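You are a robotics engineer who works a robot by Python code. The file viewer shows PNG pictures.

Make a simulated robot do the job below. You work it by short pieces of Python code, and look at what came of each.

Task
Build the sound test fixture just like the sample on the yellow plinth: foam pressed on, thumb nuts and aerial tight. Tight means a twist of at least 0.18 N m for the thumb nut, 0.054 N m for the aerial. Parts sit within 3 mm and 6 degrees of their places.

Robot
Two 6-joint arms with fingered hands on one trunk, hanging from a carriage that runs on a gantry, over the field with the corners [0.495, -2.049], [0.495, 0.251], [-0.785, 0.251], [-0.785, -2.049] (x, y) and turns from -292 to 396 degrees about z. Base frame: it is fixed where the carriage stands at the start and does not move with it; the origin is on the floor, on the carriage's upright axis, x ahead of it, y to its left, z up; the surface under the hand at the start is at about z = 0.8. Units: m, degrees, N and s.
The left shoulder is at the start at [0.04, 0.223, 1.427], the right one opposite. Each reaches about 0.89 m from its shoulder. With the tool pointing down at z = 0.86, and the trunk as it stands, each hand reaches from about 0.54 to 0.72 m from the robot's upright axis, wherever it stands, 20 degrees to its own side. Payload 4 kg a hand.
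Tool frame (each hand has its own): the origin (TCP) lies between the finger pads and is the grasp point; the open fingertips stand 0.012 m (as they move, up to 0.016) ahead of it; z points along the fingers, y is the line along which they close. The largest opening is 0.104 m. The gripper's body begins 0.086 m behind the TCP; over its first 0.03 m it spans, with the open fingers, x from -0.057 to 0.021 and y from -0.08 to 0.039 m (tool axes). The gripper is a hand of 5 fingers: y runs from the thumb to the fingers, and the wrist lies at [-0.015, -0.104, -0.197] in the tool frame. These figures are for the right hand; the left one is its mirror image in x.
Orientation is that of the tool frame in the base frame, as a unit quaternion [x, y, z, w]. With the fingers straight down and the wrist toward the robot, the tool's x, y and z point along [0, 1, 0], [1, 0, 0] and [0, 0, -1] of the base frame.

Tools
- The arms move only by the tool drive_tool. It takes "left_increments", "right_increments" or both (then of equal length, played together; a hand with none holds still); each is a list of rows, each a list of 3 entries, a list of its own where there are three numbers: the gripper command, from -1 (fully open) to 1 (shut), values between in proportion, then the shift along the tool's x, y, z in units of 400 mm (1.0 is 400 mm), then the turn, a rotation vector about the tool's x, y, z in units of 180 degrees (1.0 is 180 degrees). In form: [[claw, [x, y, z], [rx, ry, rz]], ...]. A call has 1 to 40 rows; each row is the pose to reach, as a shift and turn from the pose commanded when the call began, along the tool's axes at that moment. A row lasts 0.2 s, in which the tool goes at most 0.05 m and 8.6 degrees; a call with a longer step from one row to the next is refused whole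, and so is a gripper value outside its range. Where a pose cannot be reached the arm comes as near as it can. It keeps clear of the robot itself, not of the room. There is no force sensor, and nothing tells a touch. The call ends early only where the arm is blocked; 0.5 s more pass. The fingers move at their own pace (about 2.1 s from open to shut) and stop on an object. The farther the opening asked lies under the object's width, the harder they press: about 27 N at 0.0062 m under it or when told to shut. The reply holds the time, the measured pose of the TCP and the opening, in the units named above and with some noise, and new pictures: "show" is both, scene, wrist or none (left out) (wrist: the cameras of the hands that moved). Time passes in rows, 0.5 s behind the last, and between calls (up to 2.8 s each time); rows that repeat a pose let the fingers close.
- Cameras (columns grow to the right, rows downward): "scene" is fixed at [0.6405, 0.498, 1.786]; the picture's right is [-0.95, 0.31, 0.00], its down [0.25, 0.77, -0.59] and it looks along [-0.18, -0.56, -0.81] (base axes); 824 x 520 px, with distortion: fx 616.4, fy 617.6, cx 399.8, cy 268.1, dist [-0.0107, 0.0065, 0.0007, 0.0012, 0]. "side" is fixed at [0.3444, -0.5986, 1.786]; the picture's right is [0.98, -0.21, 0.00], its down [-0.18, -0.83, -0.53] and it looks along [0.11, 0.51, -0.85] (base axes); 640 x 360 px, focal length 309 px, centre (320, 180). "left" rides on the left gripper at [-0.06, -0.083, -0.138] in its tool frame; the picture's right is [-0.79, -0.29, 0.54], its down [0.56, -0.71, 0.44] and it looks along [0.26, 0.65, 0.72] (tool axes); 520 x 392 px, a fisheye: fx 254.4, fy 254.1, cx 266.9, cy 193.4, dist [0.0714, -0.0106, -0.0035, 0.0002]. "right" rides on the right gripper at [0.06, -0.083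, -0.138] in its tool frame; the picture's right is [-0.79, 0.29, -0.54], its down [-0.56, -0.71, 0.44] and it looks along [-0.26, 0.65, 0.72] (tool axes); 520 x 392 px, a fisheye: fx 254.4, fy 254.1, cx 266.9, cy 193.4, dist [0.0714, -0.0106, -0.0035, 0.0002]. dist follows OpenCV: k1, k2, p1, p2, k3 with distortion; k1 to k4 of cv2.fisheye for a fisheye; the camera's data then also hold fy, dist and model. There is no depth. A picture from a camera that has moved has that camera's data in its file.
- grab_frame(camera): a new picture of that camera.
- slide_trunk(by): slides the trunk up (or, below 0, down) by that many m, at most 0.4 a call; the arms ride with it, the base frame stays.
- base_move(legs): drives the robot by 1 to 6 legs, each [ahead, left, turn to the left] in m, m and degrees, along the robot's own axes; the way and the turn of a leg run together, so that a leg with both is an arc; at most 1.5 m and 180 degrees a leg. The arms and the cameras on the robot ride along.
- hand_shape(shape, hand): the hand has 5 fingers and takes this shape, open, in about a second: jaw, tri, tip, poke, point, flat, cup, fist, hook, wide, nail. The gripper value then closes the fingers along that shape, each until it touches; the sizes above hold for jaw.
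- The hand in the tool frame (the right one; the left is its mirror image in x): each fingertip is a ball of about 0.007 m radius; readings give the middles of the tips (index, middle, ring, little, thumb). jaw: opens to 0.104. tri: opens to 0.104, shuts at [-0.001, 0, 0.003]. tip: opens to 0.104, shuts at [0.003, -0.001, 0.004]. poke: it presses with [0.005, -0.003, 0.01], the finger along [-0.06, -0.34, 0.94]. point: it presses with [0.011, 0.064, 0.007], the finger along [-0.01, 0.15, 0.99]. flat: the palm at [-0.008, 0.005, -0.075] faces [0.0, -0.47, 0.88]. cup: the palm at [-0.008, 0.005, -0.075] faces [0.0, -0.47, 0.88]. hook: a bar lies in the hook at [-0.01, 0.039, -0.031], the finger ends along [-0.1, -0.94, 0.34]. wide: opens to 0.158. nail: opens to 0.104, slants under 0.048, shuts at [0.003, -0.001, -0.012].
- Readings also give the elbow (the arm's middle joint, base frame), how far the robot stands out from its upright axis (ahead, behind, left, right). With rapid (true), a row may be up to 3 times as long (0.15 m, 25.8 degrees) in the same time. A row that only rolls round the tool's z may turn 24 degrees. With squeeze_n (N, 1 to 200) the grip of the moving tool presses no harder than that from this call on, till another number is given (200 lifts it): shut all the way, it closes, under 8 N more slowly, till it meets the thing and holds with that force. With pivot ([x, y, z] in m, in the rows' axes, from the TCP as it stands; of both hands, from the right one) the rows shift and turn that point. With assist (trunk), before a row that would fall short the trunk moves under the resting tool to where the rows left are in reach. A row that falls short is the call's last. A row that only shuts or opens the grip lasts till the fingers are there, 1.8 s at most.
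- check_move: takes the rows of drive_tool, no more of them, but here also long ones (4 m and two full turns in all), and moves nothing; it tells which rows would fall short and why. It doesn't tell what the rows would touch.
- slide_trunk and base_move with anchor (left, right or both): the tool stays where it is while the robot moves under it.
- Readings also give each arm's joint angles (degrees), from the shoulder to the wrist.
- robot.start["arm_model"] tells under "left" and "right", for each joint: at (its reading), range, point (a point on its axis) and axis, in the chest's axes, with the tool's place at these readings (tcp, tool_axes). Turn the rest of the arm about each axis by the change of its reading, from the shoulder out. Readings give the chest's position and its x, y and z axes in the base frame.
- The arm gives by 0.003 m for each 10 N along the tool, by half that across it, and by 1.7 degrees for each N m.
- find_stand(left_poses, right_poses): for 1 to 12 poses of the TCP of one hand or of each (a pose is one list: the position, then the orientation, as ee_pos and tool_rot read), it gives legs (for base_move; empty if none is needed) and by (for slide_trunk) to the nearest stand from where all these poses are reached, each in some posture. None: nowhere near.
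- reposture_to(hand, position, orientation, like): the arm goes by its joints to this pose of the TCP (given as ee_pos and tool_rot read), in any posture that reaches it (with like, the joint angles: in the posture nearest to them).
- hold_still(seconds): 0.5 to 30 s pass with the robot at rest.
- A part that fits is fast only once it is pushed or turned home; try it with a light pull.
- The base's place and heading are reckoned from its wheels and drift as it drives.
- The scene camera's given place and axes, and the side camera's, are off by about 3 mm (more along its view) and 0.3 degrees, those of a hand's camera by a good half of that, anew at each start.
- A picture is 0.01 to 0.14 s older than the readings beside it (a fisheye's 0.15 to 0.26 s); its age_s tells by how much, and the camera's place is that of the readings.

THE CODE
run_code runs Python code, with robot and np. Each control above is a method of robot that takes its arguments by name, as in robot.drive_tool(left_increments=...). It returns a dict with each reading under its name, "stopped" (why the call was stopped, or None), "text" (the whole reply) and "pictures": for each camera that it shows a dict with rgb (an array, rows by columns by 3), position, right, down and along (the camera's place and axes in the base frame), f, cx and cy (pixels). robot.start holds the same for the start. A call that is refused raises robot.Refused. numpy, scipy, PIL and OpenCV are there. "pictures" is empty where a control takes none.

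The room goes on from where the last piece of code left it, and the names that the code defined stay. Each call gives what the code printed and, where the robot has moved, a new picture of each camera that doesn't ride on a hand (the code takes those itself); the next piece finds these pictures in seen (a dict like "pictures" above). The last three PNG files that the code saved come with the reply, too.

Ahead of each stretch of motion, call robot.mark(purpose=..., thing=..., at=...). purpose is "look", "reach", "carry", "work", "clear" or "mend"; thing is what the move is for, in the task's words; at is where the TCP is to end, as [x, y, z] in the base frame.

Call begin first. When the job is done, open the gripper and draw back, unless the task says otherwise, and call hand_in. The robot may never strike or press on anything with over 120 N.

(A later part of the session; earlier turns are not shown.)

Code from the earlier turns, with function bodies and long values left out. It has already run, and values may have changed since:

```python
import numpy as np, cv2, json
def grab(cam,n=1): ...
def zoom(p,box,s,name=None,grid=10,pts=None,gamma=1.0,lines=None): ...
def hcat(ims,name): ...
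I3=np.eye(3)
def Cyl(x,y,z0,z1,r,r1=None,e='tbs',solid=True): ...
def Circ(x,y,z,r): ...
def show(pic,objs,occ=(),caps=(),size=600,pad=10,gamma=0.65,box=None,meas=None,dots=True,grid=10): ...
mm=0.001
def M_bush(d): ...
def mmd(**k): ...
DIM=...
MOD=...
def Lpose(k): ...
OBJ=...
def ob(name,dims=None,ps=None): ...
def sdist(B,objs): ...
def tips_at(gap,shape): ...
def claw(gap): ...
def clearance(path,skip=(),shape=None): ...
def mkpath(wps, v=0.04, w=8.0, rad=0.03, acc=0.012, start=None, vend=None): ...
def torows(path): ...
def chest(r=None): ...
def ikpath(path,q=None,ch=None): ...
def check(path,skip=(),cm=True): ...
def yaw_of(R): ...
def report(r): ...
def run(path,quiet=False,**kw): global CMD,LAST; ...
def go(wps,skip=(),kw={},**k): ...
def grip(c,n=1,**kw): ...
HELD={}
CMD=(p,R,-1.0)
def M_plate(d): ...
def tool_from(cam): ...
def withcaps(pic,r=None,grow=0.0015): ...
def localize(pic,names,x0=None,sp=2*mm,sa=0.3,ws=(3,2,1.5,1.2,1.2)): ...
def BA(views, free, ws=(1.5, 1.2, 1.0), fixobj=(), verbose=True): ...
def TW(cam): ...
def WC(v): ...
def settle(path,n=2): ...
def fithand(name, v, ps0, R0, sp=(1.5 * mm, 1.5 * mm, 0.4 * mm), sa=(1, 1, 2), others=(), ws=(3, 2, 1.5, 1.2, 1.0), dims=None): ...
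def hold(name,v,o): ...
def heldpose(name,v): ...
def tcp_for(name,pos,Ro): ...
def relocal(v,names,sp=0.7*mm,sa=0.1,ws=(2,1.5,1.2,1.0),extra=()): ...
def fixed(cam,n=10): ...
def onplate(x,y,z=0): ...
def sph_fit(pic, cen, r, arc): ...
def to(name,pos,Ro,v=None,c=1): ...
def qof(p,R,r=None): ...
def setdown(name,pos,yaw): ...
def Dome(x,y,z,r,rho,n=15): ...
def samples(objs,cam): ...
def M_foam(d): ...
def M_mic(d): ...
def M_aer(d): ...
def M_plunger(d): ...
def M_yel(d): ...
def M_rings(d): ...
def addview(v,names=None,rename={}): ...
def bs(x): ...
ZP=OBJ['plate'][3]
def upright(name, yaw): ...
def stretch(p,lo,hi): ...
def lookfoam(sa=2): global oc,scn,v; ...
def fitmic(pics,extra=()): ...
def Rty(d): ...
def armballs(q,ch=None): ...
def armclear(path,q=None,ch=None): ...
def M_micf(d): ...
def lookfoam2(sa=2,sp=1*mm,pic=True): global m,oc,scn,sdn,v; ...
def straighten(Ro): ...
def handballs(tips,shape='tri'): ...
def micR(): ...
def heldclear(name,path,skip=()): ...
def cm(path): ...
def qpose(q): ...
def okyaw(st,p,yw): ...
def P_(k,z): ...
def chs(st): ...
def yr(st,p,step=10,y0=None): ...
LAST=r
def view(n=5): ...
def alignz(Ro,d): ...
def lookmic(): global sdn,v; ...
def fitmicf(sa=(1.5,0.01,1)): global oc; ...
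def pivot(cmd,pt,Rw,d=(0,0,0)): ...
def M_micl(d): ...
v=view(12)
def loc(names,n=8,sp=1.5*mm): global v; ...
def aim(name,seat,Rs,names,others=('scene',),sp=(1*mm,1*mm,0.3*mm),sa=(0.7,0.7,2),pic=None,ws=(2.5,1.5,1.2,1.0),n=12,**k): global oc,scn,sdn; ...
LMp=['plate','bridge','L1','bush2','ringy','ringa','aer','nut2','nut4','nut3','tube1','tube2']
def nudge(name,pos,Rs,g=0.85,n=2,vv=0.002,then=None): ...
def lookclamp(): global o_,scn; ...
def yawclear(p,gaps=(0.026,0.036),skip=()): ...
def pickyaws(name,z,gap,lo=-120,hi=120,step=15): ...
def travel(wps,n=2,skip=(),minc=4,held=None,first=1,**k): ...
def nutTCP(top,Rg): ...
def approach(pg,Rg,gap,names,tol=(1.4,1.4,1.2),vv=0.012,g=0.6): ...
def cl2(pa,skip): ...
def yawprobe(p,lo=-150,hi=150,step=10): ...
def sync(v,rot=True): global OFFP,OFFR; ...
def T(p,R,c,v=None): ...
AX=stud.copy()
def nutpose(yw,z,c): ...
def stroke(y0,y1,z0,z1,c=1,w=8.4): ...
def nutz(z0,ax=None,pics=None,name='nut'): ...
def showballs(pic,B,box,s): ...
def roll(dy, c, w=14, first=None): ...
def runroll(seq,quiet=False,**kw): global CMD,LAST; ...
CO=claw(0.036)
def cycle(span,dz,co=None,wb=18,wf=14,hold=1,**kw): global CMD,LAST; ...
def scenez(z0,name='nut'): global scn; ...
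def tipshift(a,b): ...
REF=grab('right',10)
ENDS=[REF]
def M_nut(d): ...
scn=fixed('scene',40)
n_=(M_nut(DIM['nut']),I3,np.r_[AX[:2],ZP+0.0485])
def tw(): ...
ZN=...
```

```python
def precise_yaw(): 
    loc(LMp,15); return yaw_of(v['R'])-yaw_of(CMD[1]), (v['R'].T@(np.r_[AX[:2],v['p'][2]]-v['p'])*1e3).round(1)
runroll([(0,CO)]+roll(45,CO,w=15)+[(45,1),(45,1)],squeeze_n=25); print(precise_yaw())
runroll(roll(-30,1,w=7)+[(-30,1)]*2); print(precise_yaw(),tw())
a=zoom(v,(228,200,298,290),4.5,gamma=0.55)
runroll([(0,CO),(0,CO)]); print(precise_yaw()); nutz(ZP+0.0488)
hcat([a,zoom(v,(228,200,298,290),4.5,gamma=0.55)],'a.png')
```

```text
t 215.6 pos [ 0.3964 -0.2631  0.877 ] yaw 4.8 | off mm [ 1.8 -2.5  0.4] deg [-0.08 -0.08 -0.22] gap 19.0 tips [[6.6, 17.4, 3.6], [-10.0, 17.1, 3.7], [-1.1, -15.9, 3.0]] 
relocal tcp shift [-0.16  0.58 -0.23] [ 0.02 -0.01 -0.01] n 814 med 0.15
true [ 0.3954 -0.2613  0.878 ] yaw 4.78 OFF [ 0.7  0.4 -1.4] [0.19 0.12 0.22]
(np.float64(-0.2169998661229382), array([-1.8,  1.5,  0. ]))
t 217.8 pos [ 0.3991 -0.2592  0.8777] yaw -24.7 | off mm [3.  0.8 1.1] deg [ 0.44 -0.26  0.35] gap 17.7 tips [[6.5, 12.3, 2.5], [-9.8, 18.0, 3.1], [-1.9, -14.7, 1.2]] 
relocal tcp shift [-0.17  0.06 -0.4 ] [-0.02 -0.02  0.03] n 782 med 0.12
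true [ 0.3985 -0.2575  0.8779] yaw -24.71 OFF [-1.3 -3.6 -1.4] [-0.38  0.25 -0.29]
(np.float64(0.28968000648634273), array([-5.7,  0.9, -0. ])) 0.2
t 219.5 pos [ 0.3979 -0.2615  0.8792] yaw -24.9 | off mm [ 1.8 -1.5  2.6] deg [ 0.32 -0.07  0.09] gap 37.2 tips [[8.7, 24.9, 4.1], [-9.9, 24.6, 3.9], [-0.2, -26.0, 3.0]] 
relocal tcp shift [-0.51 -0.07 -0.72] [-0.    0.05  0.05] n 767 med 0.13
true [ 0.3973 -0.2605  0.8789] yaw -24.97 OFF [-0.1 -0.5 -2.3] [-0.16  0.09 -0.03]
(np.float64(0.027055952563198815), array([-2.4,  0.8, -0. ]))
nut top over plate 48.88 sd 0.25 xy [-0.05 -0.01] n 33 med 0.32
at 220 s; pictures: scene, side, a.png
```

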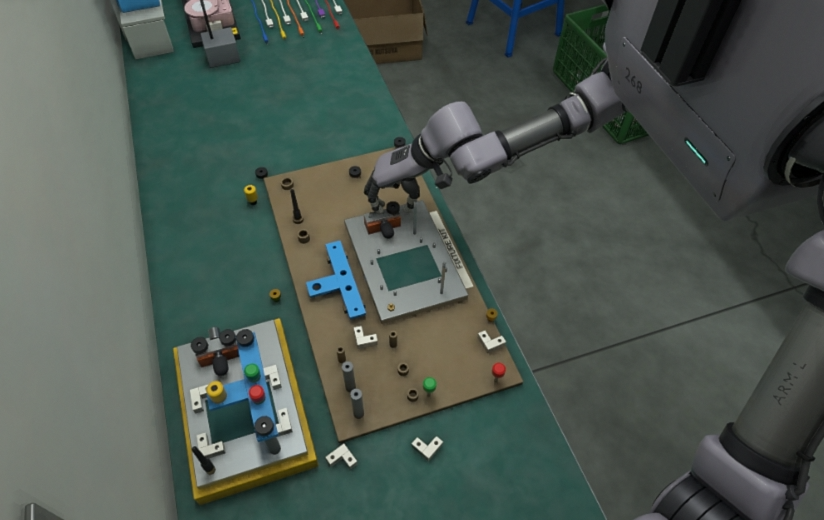

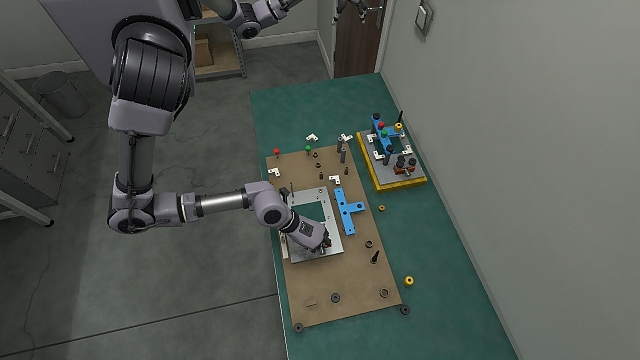

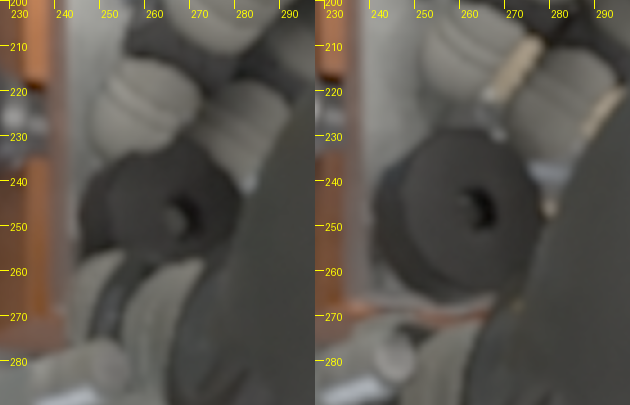

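```python
import inspect
setdown('nut2',np.r_[AX[:2],ZP+0.0488],0)
print(HELD.keys(), DIM['nut'])
names='grab zoom hcat show proj onz tri corr fixed view relocal loc sync fithand hold heldpose aim fitdims BA nutz scenez setdown onplate showballs handballs down claw T to tcp_for upright alignz straighten mkpath settle run grip travel approach nudge pivot clearance heldclear armclear ikpath cm pickyaws yawclear yawprobe nutTCP nutpose stroke roll runroll cycle precise_yaw tw yr okyaw chs ob'.split()
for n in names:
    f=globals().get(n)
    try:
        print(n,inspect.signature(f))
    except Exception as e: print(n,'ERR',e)
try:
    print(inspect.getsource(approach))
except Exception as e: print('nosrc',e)
print(OBJ)
print(DIM)
print(CMD)
```

```text
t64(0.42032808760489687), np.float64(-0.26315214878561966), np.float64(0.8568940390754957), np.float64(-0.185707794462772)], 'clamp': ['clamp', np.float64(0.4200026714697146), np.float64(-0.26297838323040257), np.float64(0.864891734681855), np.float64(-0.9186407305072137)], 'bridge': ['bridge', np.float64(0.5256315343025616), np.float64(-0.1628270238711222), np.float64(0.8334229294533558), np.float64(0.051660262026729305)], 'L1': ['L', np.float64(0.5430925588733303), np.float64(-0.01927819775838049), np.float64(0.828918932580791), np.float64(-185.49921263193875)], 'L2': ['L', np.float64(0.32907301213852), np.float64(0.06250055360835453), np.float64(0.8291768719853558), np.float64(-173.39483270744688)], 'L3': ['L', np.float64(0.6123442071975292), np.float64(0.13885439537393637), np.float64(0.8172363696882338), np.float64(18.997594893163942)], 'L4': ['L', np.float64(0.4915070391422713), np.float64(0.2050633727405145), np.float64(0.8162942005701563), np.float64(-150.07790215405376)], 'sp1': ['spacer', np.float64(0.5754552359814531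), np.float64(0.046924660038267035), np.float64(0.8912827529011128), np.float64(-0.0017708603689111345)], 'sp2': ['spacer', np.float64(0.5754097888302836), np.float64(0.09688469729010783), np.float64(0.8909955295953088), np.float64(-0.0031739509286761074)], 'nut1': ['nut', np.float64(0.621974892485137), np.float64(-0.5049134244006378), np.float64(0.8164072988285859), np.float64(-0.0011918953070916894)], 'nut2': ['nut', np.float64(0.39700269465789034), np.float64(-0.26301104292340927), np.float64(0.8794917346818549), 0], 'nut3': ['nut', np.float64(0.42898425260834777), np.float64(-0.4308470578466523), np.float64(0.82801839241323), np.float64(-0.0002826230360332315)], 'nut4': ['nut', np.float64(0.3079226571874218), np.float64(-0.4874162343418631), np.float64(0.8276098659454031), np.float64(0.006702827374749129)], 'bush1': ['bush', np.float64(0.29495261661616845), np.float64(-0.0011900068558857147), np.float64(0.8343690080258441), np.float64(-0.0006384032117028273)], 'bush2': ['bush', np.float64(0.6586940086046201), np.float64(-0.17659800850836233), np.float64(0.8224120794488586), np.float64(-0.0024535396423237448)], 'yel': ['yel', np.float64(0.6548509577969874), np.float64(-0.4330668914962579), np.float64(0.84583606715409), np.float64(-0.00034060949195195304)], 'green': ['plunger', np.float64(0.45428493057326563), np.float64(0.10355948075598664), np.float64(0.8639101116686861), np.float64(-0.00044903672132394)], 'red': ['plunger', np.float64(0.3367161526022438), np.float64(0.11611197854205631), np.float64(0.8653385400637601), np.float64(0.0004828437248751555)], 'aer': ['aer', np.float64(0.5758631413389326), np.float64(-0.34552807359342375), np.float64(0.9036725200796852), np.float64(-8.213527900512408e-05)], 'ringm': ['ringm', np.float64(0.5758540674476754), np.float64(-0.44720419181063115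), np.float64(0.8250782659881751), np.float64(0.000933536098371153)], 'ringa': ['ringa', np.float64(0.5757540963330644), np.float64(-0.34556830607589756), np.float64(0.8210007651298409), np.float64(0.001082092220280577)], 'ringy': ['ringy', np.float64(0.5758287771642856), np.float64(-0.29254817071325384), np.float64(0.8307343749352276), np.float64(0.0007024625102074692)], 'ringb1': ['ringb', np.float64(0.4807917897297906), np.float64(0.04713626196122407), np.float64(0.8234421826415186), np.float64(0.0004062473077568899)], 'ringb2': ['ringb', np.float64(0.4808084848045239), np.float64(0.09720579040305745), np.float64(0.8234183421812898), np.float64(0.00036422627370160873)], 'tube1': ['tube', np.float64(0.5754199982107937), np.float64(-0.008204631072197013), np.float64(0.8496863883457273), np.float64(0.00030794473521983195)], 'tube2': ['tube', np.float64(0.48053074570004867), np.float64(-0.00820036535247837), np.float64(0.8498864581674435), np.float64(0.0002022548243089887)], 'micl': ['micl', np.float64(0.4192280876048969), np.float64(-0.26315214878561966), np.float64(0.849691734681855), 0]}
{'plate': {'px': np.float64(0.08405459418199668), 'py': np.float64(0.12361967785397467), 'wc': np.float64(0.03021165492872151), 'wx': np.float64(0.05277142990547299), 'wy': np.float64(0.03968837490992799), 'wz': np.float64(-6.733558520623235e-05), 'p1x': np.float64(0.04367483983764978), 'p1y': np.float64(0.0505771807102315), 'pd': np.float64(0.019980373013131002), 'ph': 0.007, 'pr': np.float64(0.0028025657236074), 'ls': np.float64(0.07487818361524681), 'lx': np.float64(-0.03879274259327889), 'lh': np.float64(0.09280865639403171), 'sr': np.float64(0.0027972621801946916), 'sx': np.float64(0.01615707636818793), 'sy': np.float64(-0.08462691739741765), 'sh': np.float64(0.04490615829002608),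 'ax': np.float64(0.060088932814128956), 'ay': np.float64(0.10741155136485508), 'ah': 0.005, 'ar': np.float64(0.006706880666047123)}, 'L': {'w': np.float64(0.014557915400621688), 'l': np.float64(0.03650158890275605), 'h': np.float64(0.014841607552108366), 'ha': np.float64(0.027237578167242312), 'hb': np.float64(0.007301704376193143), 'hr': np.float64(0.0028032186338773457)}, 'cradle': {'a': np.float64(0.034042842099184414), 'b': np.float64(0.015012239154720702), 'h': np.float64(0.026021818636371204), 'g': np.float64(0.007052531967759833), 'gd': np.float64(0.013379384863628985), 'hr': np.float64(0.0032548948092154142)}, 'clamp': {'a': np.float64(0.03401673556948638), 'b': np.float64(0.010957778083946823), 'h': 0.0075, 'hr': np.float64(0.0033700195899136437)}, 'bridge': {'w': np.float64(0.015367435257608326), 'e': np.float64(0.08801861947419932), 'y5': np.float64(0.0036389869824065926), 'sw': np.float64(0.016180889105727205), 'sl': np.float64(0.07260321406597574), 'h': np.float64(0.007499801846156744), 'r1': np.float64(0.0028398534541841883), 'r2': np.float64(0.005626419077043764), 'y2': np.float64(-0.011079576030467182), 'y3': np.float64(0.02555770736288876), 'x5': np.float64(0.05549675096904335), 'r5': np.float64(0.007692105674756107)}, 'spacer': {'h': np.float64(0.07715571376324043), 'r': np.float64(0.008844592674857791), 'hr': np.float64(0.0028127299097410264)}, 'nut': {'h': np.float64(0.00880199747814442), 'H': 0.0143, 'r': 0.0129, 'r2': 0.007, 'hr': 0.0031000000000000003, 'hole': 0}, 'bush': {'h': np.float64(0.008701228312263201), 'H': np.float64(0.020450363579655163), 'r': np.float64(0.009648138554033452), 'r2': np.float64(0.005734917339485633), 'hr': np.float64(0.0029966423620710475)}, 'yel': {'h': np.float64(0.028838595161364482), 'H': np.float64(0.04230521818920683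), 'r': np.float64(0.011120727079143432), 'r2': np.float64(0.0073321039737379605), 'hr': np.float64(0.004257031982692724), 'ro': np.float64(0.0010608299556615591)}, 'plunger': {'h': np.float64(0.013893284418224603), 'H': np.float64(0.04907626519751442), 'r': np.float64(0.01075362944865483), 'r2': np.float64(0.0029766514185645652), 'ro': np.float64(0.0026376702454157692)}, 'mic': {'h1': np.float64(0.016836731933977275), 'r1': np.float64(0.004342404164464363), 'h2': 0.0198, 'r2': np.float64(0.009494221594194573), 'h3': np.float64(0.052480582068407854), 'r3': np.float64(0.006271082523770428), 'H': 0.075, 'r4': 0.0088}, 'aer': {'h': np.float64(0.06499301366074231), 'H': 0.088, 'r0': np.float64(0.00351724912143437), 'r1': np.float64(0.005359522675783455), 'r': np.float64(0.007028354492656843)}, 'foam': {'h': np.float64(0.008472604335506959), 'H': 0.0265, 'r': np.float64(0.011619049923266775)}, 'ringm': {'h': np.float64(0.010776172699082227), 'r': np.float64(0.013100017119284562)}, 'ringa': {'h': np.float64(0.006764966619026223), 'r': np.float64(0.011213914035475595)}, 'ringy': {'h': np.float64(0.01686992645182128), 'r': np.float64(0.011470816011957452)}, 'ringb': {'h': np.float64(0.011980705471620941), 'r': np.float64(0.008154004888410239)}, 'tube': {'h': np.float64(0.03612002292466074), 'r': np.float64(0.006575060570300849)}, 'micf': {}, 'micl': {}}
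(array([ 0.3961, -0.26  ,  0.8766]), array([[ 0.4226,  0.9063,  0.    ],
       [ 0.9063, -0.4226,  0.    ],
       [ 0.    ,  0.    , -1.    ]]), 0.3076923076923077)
at 220 s; pictures: none, as the robot has not moved
```

```python
import linecache
ks=[k for k in linecache.cache if k.startswith('code')]; print(ks)
from PIL import Image
scn=fixed('scene',10); sdn=fixed('side',10)
Image.fromarray(np.clip(scn['rgb'],0,255).astype(np.uint8)).resize((1648,1040),Image.LANCZOS).save('s1.png')
Image.fromarray(np.clip(sdn['rgb'],0,255).astype(np.uint8)).resize((1280,720),Image.LANCZOS).save('s2.png')
print(LAST['text'][:1500])
```

```text
['code0', 'code1', 'code2', 'code3', 'code4', 'code5', 'code6', 'code7', 'code8', 'code9', 'code10', 'code11', 'code12', 'code13', 'code14', 'code15', 'code16', 'code17', 'code18', 'code19', 'code20', 'code21', 'code22', 'code23', 'code24', 'code25', 'code26', 'code27', 'code28', 'code29', 'code30', 'code31', 'code32', 'code33', 'code34', 'code35', 'code36', 'code37', 'code38', 'code39', 'code40', 'code41', 'code42', 'code43', 'code44', 'code45', 'code46', 'code47', 'code48', 'code49', 'code50', 'code51', 'code52', 'code53', 'code54', 'code55', 'code56', 'code57', 'code58', 'code59', 'code60', 'code61', 'code62', 'code63', 'code64', 'code65', 'code66', 'code67', 'code68', 'code69', 'code70', 'code71', 'code72', 'code73', 'code74', 'code75', 'code76', 'code77', 'code78', 'code79', 'code80', 'code81', 'code82', 'code83', 'code84', 'code85', 'code86', 'code87', 'code88', 'code89', 'code90', 'code91', 'code92', 'code93', 'code94', 'code95', 'code96', 'code97', 'code98', 'code99', 'code100', 'code101', 'code102', 'code103', 'code104', 'code105', 'code106', 'code107', 'code108', 'code109', 'code110', 'code111']
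time_s: 219.5
left_ee_pos: [0.7071, 0.5187, 1.0754]
left_tool_rot: [0.707, 0.707, -0.001, 0.0]
left_finger_gap: 0.1037
left_shape: jaw
left_fingertips: [[-0.0109, 0.0571, 0.0032], [0.0097, 0.0591, 0.004], [0.0301, 0.0582, -0.0007], [0.055, 0.0554, -0.0178], [-0.0001, -0.0586, 0.0015]]
left_joint angles: [25.0, 25.1, 0.0, 92.0, 24.9, -79.8, 0.9]
left_elbow: [0.3171, 0.4593, 1.1568]
right_ee_pos: [0.3979, -0.2615, 0.8792]
right_tool_rot: [0.843, 0.538, 0.002, -0.002]
right_finger_gap: 0.0372
right_shape: tri
right_fingertips: [[0.0087, 0.0249, 0.0041], [-0.0099, 0.0246, 0.0039], [-0.0266, -0.0068, -0.0567], [-0.0422, -0.0093, -0.0624], [-0.0002, -0.026, 0.003]]
right_joint angles: [-34.7, 11.1, 0.0, 115.6, -13.7, -49.6, 39.9]
right_elbow: [-0.0152, -0.1942, 1.1336]
right joints allow a turn about the tool's z of: [110.0, -150.0]
trunk travel left (down, up): [-0.6, 0.2]
robot x, y, heading: [0.1183, 0.0925, 0.3]
stands out: [0.668, 0.193, 0.487, 0.422]
chest position: [0.1144, 0.0949, 1.4282]
chest axes: [[1.0, 0.0, 0.0], [0.0, 1.0, 0.0], [0.0, 0.0, 1.0]]
at 220 s; pictures: s1.png, s2.png
```

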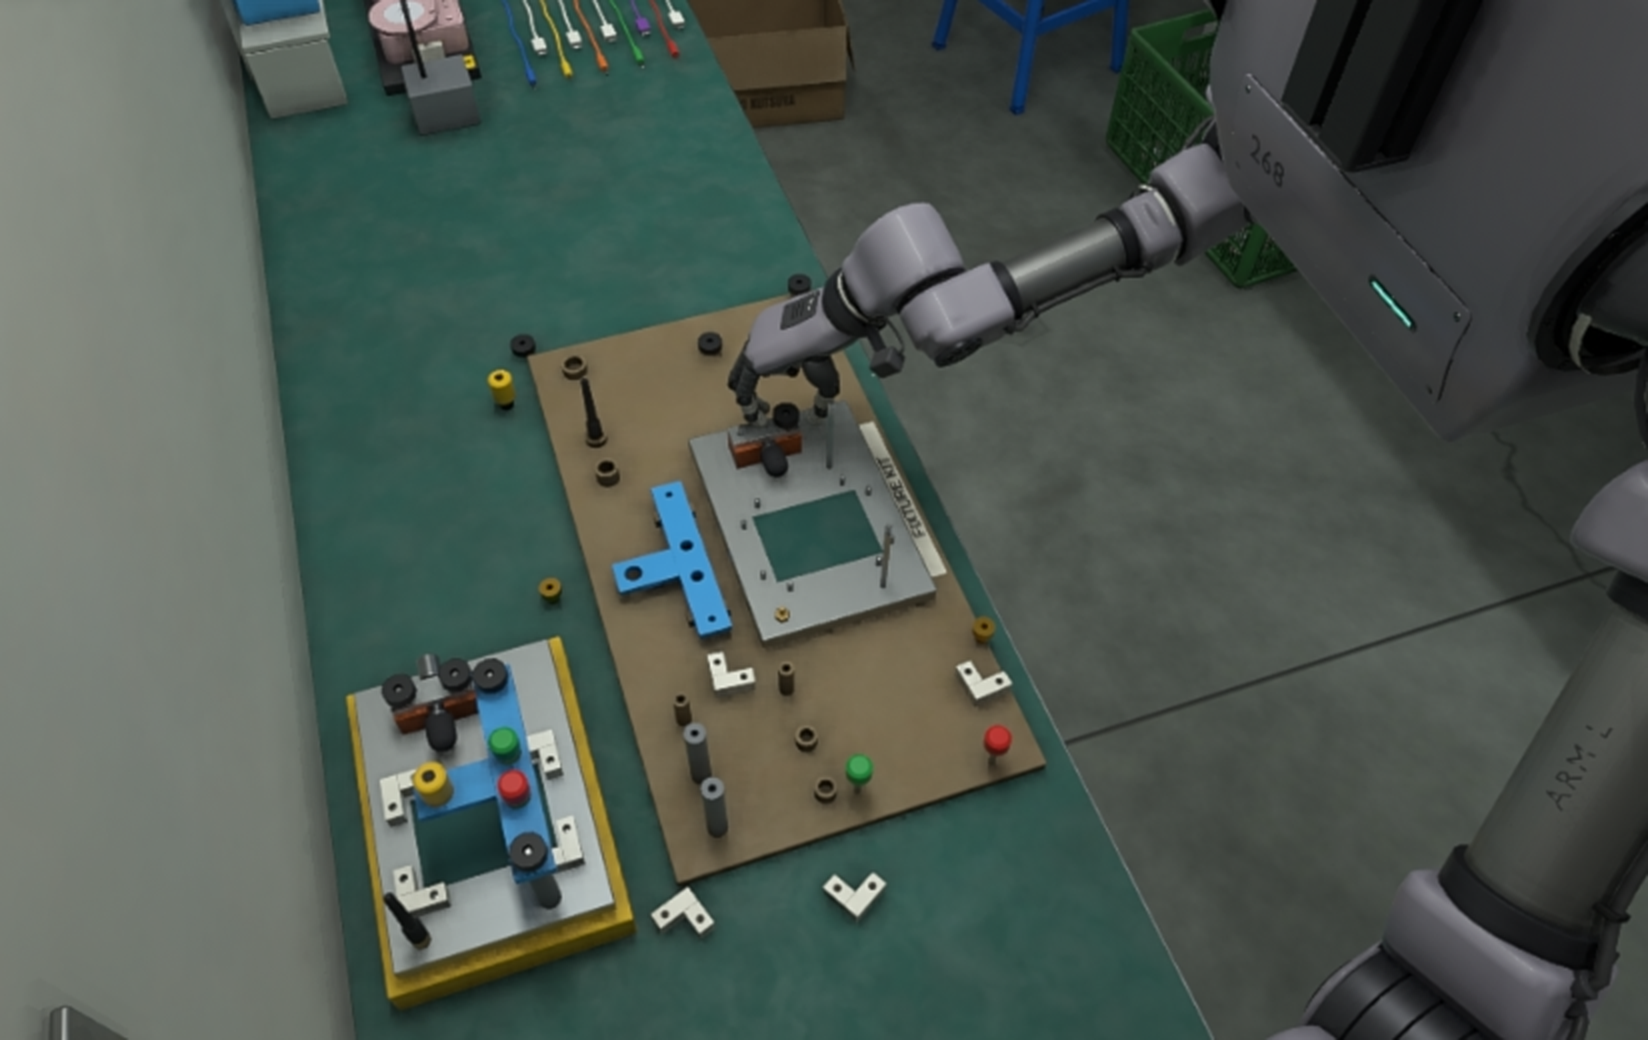

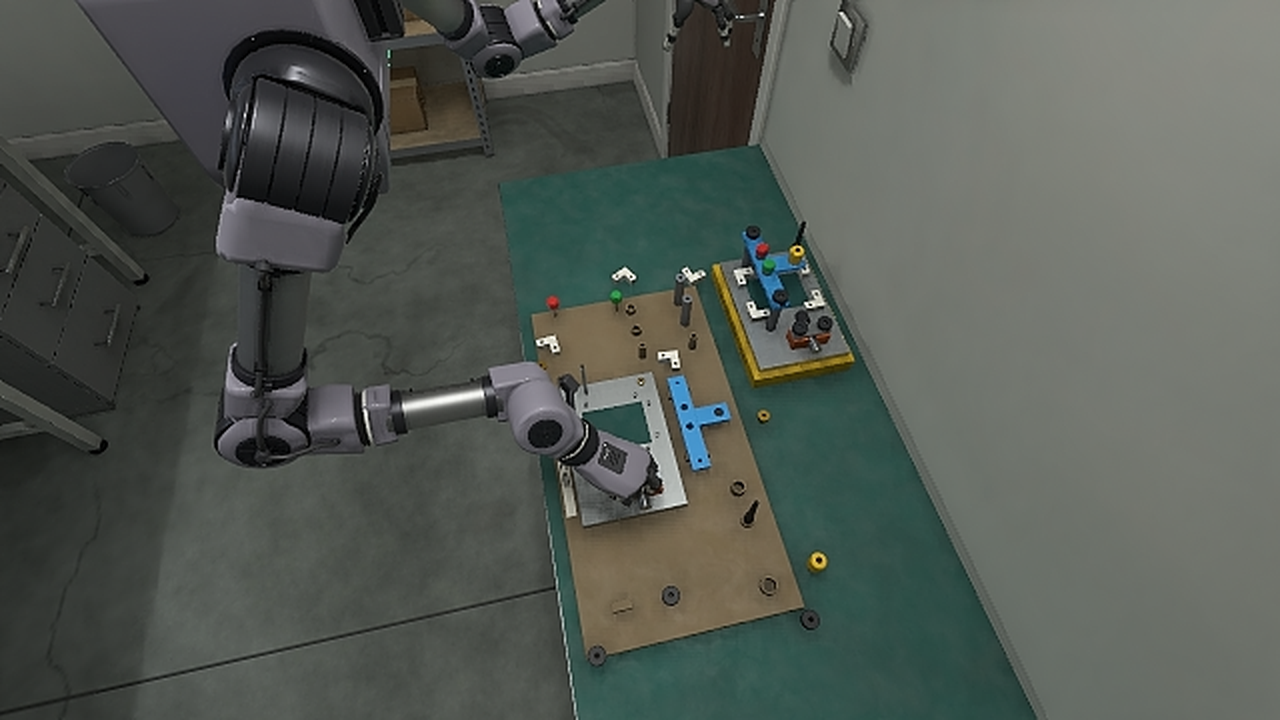

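```python
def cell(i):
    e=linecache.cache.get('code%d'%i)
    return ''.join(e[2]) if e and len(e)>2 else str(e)
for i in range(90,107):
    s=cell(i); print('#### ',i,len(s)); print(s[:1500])
```

```text
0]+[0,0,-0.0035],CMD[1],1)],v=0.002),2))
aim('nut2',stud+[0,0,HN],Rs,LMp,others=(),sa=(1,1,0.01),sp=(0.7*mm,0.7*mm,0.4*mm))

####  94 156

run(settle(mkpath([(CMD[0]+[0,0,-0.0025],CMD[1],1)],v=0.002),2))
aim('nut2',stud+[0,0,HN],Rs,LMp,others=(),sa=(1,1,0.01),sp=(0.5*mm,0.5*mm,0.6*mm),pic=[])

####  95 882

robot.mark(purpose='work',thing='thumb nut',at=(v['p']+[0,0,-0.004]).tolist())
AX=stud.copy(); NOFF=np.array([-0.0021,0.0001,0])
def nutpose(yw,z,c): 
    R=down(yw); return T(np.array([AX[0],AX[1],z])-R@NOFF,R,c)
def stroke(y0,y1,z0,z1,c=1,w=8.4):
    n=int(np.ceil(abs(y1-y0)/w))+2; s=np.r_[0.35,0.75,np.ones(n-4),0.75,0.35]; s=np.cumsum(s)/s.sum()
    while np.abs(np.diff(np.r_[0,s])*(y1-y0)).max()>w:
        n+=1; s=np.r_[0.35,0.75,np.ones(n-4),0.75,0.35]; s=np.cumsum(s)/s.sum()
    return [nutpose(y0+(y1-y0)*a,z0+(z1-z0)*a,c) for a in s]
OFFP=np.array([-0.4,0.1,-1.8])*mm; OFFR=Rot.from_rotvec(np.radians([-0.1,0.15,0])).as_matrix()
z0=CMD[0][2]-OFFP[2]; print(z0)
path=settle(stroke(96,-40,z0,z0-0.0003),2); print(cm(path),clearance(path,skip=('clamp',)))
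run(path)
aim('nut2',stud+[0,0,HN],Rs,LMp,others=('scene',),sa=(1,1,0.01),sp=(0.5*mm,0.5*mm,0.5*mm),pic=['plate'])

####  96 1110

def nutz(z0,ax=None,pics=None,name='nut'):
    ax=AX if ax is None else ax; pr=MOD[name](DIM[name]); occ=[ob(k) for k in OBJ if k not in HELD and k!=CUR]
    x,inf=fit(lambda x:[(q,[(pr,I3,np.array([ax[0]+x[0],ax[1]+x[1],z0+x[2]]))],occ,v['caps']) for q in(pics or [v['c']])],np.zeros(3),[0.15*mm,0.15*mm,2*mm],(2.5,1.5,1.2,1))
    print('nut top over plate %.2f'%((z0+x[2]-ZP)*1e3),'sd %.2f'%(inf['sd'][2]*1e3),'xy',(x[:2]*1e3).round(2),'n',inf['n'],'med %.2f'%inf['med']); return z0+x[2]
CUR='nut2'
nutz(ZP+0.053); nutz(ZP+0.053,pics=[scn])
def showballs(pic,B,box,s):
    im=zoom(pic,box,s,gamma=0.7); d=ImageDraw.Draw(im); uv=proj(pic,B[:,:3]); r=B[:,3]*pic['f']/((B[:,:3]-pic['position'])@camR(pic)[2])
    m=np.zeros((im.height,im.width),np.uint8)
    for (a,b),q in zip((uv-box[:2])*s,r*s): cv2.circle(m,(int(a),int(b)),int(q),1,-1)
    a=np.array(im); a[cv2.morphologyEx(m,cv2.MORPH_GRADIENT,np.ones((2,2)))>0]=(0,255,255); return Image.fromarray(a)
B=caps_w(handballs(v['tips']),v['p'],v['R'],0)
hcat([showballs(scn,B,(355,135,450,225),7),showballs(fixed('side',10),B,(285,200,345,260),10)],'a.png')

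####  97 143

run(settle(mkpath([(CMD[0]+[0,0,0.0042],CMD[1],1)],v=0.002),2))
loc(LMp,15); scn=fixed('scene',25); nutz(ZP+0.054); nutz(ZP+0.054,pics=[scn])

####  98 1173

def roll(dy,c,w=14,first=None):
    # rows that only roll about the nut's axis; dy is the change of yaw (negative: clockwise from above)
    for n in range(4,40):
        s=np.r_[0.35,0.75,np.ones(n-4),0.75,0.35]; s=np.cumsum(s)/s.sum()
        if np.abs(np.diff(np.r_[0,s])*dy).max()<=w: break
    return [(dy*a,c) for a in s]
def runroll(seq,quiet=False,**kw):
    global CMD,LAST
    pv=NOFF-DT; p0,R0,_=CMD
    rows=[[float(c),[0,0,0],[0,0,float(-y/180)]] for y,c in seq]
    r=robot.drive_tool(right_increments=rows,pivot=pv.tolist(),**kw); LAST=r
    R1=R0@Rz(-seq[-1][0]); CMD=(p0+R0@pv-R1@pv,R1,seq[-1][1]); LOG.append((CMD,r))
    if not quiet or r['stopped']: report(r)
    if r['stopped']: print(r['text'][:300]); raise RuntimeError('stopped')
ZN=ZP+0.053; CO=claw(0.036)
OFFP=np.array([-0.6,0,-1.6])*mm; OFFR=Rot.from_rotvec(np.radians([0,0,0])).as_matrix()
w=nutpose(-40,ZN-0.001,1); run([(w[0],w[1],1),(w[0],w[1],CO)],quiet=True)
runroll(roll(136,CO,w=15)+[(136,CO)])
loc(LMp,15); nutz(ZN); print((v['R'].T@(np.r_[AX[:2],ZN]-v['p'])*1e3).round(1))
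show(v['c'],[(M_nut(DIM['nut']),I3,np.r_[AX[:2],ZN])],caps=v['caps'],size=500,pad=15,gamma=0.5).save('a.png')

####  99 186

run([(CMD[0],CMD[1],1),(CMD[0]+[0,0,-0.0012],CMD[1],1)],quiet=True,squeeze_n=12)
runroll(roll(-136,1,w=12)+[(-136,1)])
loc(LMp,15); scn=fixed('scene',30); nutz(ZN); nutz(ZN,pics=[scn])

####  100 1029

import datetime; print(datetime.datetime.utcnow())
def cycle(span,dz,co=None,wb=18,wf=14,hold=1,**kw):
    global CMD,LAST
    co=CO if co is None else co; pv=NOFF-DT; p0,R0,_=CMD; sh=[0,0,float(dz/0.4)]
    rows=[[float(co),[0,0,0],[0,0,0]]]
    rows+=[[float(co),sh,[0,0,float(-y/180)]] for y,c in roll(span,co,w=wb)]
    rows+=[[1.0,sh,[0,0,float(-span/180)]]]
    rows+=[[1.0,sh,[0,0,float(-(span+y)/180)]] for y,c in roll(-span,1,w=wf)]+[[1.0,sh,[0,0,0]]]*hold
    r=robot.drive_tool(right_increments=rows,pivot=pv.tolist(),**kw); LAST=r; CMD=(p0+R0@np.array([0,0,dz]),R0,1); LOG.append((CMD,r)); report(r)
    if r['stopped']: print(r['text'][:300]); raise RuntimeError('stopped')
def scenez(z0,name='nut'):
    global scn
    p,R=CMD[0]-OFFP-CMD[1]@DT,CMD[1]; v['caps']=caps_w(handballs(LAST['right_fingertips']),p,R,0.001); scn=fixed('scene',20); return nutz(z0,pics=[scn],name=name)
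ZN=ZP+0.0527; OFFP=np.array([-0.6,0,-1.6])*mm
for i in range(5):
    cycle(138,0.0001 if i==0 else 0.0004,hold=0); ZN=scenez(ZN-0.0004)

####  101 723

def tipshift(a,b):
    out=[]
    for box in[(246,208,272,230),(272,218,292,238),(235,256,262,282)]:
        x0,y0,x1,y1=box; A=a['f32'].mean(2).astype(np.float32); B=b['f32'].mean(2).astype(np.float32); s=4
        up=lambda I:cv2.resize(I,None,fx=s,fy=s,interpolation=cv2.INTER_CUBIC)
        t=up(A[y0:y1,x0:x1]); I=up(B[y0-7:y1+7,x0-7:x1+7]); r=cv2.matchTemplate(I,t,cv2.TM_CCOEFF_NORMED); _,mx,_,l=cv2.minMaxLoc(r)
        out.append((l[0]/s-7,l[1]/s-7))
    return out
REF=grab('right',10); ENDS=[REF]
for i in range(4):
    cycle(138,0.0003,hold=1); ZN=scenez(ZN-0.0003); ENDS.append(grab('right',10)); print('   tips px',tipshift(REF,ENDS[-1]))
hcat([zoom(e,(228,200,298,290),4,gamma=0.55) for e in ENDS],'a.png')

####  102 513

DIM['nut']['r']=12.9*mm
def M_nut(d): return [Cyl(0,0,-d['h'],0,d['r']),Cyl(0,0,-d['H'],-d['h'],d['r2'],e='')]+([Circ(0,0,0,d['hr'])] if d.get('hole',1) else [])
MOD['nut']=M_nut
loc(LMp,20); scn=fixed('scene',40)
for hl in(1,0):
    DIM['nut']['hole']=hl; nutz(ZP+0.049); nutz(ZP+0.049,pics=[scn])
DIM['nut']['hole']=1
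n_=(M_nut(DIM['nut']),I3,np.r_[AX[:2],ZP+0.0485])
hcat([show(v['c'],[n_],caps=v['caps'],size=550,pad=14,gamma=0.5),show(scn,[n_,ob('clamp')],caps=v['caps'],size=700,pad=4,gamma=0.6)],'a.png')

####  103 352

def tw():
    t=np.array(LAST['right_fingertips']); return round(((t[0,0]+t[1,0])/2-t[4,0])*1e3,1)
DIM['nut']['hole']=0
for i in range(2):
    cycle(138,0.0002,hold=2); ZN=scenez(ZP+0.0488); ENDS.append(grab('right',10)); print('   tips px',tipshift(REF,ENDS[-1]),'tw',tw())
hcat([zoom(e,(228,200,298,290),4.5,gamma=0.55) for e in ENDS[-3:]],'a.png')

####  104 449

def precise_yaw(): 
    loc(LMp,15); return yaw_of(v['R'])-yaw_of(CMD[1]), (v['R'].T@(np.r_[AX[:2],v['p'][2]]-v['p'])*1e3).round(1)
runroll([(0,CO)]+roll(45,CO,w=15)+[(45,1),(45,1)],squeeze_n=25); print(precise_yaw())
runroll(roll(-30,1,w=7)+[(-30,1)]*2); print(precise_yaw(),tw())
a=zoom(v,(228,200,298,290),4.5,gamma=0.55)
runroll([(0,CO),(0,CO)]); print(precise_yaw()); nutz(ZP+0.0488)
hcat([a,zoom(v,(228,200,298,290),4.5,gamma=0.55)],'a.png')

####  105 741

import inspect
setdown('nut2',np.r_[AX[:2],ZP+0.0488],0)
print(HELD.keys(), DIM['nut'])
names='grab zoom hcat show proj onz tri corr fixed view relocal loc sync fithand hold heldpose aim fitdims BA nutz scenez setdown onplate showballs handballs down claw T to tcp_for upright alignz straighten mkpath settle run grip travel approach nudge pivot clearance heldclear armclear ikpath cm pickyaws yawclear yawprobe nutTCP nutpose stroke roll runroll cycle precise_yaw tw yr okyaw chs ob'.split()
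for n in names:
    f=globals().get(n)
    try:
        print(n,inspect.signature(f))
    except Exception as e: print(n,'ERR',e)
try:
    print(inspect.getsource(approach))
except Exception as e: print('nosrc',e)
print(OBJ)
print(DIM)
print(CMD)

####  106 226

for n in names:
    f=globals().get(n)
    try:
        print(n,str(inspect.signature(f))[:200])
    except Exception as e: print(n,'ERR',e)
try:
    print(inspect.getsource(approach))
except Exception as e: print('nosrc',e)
at 220 s; pictures: none, as the robot has not moved
```

```python
import re
def finddef(n):
    for i in range(200,-1,-1):
        e=linecache.cache.get('code%d'%i)
        if not e or len(e)<3: continue
        L=e[2]
        for j,l in enumerate(L):
            if l.startswith('def %s('%n):
                out=[l]
                for m in L[j+1:]:
                    if m.startswith((' ','\t')): out.append(m)
                    else: break
                return ''.join(out)
for n in 'relocal fithand hold heldpose tcp_for mkpath run grip clearance ikpath onplate ob show fit _hb2 tips_at M_L M_bridge M_spacer M_bush M_yel M_plunger M_aer M_plate'.split(): print(finddef(n))
```

```text
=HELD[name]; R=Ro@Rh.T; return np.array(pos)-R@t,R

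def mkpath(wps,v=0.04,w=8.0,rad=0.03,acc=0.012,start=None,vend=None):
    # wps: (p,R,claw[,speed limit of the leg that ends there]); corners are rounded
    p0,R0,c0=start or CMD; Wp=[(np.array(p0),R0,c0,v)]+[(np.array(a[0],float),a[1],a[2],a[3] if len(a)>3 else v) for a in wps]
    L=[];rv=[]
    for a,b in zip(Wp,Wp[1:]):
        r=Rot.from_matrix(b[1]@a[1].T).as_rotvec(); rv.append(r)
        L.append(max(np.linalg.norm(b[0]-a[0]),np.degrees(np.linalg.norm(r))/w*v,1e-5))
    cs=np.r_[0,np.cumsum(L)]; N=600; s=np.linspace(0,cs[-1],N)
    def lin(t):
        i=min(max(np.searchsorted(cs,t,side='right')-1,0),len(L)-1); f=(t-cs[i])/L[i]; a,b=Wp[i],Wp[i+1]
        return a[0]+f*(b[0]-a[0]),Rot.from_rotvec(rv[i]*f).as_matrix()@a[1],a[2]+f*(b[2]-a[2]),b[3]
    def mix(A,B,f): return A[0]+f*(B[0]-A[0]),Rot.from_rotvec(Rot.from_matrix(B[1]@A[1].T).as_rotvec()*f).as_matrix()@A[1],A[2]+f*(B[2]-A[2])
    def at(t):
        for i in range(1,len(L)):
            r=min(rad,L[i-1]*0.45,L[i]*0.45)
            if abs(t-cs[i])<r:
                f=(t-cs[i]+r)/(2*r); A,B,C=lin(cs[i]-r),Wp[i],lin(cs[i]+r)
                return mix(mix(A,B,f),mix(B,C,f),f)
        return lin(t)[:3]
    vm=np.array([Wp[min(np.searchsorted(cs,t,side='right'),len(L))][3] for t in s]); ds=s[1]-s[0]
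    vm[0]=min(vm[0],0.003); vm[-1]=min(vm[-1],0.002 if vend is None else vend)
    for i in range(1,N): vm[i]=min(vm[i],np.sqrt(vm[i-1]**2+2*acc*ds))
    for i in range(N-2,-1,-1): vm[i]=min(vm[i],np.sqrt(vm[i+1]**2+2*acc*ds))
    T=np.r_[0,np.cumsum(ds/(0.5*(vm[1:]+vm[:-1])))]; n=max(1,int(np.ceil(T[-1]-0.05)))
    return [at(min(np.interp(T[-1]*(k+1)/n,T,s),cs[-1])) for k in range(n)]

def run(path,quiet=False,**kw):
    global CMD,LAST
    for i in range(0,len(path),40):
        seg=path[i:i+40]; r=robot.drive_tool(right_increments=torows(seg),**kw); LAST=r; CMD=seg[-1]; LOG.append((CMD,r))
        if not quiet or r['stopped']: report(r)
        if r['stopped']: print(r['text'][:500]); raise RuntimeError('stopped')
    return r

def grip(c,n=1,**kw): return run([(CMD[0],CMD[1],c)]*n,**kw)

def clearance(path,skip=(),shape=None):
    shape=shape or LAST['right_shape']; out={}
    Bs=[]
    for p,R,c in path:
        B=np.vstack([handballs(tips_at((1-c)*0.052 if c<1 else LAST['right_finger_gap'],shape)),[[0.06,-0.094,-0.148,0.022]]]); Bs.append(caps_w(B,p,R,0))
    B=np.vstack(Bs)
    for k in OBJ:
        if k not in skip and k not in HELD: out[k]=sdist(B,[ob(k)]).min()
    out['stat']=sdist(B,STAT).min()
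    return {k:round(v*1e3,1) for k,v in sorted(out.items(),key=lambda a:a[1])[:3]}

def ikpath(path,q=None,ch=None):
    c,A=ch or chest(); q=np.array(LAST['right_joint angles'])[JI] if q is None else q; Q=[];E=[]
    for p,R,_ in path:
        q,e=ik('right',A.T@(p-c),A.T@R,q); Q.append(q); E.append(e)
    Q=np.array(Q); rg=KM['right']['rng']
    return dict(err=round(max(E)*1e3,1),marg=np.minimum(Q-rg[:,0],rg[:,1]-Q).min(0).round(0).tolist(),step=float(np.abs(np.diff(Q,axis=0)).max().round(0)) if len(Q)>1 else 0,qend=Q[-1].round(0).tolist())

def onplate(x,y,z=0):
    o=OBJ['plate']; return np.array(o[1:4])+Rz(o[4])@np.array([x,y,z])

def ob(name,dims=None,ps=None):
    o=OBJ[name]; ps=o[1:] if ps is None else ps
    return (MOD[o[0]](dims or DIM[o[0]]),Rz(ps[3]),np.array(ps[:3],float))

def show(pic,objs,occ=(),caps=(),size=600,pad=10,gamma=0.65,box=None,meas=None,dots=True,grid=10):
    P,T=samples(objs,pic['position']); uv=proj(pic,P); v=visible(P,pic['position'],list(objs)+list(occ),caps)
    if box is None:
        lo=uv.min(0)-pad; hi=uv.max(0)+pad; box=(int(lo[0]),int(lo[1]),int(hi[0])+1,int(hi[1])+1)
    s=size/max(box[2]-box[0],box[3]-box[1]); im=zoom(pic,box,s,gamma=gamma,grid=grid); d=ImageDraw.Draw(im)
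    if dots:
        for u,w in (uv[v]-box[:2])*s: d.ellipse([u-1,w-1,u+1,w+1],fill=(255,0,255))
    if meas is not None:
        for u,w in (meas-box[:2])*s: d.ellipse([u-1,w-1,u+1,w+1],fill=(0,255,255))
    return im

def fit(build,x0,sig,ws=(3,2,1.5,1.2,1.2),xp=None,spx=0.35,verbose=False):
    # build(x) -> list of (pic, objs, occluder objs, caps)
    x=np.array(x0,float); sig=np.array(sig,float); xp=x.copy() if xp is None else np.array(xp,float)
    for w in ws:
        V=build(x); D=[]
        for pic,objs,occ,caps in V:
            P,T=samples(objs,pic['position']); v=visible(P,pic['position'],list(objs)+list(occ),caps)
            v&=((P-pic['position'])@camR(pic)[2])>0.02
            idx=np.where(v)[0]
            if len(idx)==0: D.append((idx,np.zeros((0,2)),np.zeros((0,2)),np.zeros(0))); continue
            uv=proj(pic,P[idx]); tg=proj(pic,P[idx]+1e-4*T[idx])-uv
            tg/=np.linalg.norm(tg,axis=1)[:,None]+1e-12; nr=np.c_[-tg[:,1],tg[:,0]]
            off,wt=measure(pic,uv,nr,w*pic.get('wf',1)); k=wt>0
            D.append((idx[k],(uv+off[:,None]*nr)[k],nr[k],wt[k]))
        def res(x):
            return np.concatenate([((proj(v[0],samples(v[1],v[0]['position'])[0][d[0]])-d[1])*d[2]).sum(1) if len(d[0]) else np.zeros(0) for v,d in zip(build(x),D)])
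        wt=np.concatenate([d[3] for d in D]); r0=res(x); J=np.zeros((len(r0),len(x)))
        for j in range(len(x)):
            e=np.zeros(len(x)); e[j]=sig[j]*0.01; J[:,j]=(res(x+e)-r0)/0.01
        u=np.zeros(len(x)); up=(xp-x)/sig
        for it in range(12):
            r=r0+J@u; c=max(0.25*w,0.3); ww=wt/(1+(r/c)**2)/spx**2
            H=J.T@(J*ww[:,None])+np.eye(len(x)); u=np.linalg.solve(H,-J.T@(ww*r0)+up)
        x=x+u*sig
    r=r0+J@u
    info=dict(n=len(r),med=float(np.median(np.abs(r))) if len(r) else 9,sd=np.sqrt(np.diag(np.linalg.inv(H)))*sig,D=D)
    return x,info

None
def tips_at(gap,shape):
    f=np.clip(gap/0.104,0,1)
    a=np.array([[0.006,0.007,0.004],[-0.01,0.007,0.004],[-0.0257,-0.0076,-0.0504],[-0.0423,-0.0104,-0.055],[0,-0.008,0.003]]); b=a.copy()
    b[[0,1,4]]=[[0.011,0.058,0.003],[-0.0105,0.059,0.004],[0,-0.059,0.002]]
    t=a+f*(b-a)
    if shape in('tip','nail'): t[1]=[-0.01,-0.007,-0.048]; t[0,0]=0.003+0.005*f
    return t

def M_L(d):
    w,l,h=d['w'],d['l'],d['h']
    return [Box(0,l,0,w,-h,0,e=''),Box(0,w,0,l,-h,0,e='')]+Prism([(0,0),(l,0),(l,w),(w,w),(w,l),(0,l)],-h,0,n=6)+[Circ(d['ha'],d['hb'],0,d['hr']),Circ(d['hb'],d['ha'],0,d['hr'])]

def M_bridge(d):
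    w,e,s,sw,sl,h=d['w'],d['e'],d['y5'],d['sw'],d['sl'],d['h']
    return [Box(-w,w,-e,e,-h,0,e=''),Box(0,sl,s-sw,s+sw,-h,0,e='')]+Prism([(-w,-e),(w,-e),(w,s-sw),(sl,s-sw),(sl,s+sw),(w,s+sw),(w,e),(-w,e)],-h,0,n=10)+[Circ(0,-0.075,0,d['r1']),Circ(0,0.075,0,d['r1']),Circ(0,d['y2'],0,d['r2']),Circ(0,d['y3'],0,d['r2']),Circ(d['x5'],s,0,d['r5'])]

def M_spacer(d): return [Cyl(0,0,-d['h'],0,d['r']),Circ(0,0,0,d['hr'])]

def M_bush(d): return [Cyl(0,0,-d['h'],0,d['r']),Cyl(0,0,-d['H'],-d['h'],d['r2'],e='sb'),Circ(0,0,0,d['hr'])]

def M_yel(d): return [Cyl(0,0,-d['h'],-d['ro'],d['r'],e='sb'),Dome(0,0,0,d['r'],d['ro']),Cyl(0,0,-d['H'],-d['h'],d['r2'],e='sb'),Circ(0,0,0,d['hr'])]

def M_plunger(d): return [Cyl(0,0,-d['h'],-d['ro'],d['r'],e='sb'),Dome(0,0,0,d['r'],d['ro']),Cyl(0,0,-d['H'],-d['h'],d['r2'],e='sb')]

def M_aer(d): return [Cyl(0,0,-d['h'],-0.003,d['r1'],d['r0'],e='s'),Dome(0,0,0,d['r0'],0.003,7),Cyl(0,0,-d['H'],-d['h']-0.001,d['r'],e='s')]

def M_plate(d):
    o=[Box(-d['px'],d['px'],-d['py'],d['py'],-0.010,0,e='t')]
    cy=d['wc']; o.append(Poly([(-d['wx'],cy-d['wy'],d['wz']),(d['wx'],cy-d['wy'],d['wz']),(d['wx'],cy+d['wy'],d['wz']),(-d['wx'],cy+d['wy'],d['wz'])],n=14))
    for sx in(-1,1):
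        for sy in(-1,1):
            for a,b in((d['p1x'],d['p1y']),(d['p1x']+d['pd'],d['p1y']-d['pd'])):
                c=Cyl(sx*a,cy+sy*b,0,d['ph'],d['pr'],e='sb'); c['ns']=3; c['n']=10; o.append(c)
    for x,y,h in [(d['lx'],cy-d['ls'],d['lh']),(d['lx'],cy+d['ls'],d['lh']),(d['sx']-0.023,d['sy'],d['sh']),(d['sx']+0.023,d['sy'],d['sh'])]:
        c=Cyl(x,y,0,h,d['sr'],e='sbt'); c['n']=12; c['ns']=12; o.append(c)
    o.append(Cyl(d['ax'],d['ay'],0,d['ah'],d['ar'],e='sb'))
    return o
at 220 s; pictures: none, as the robot has not moved
```

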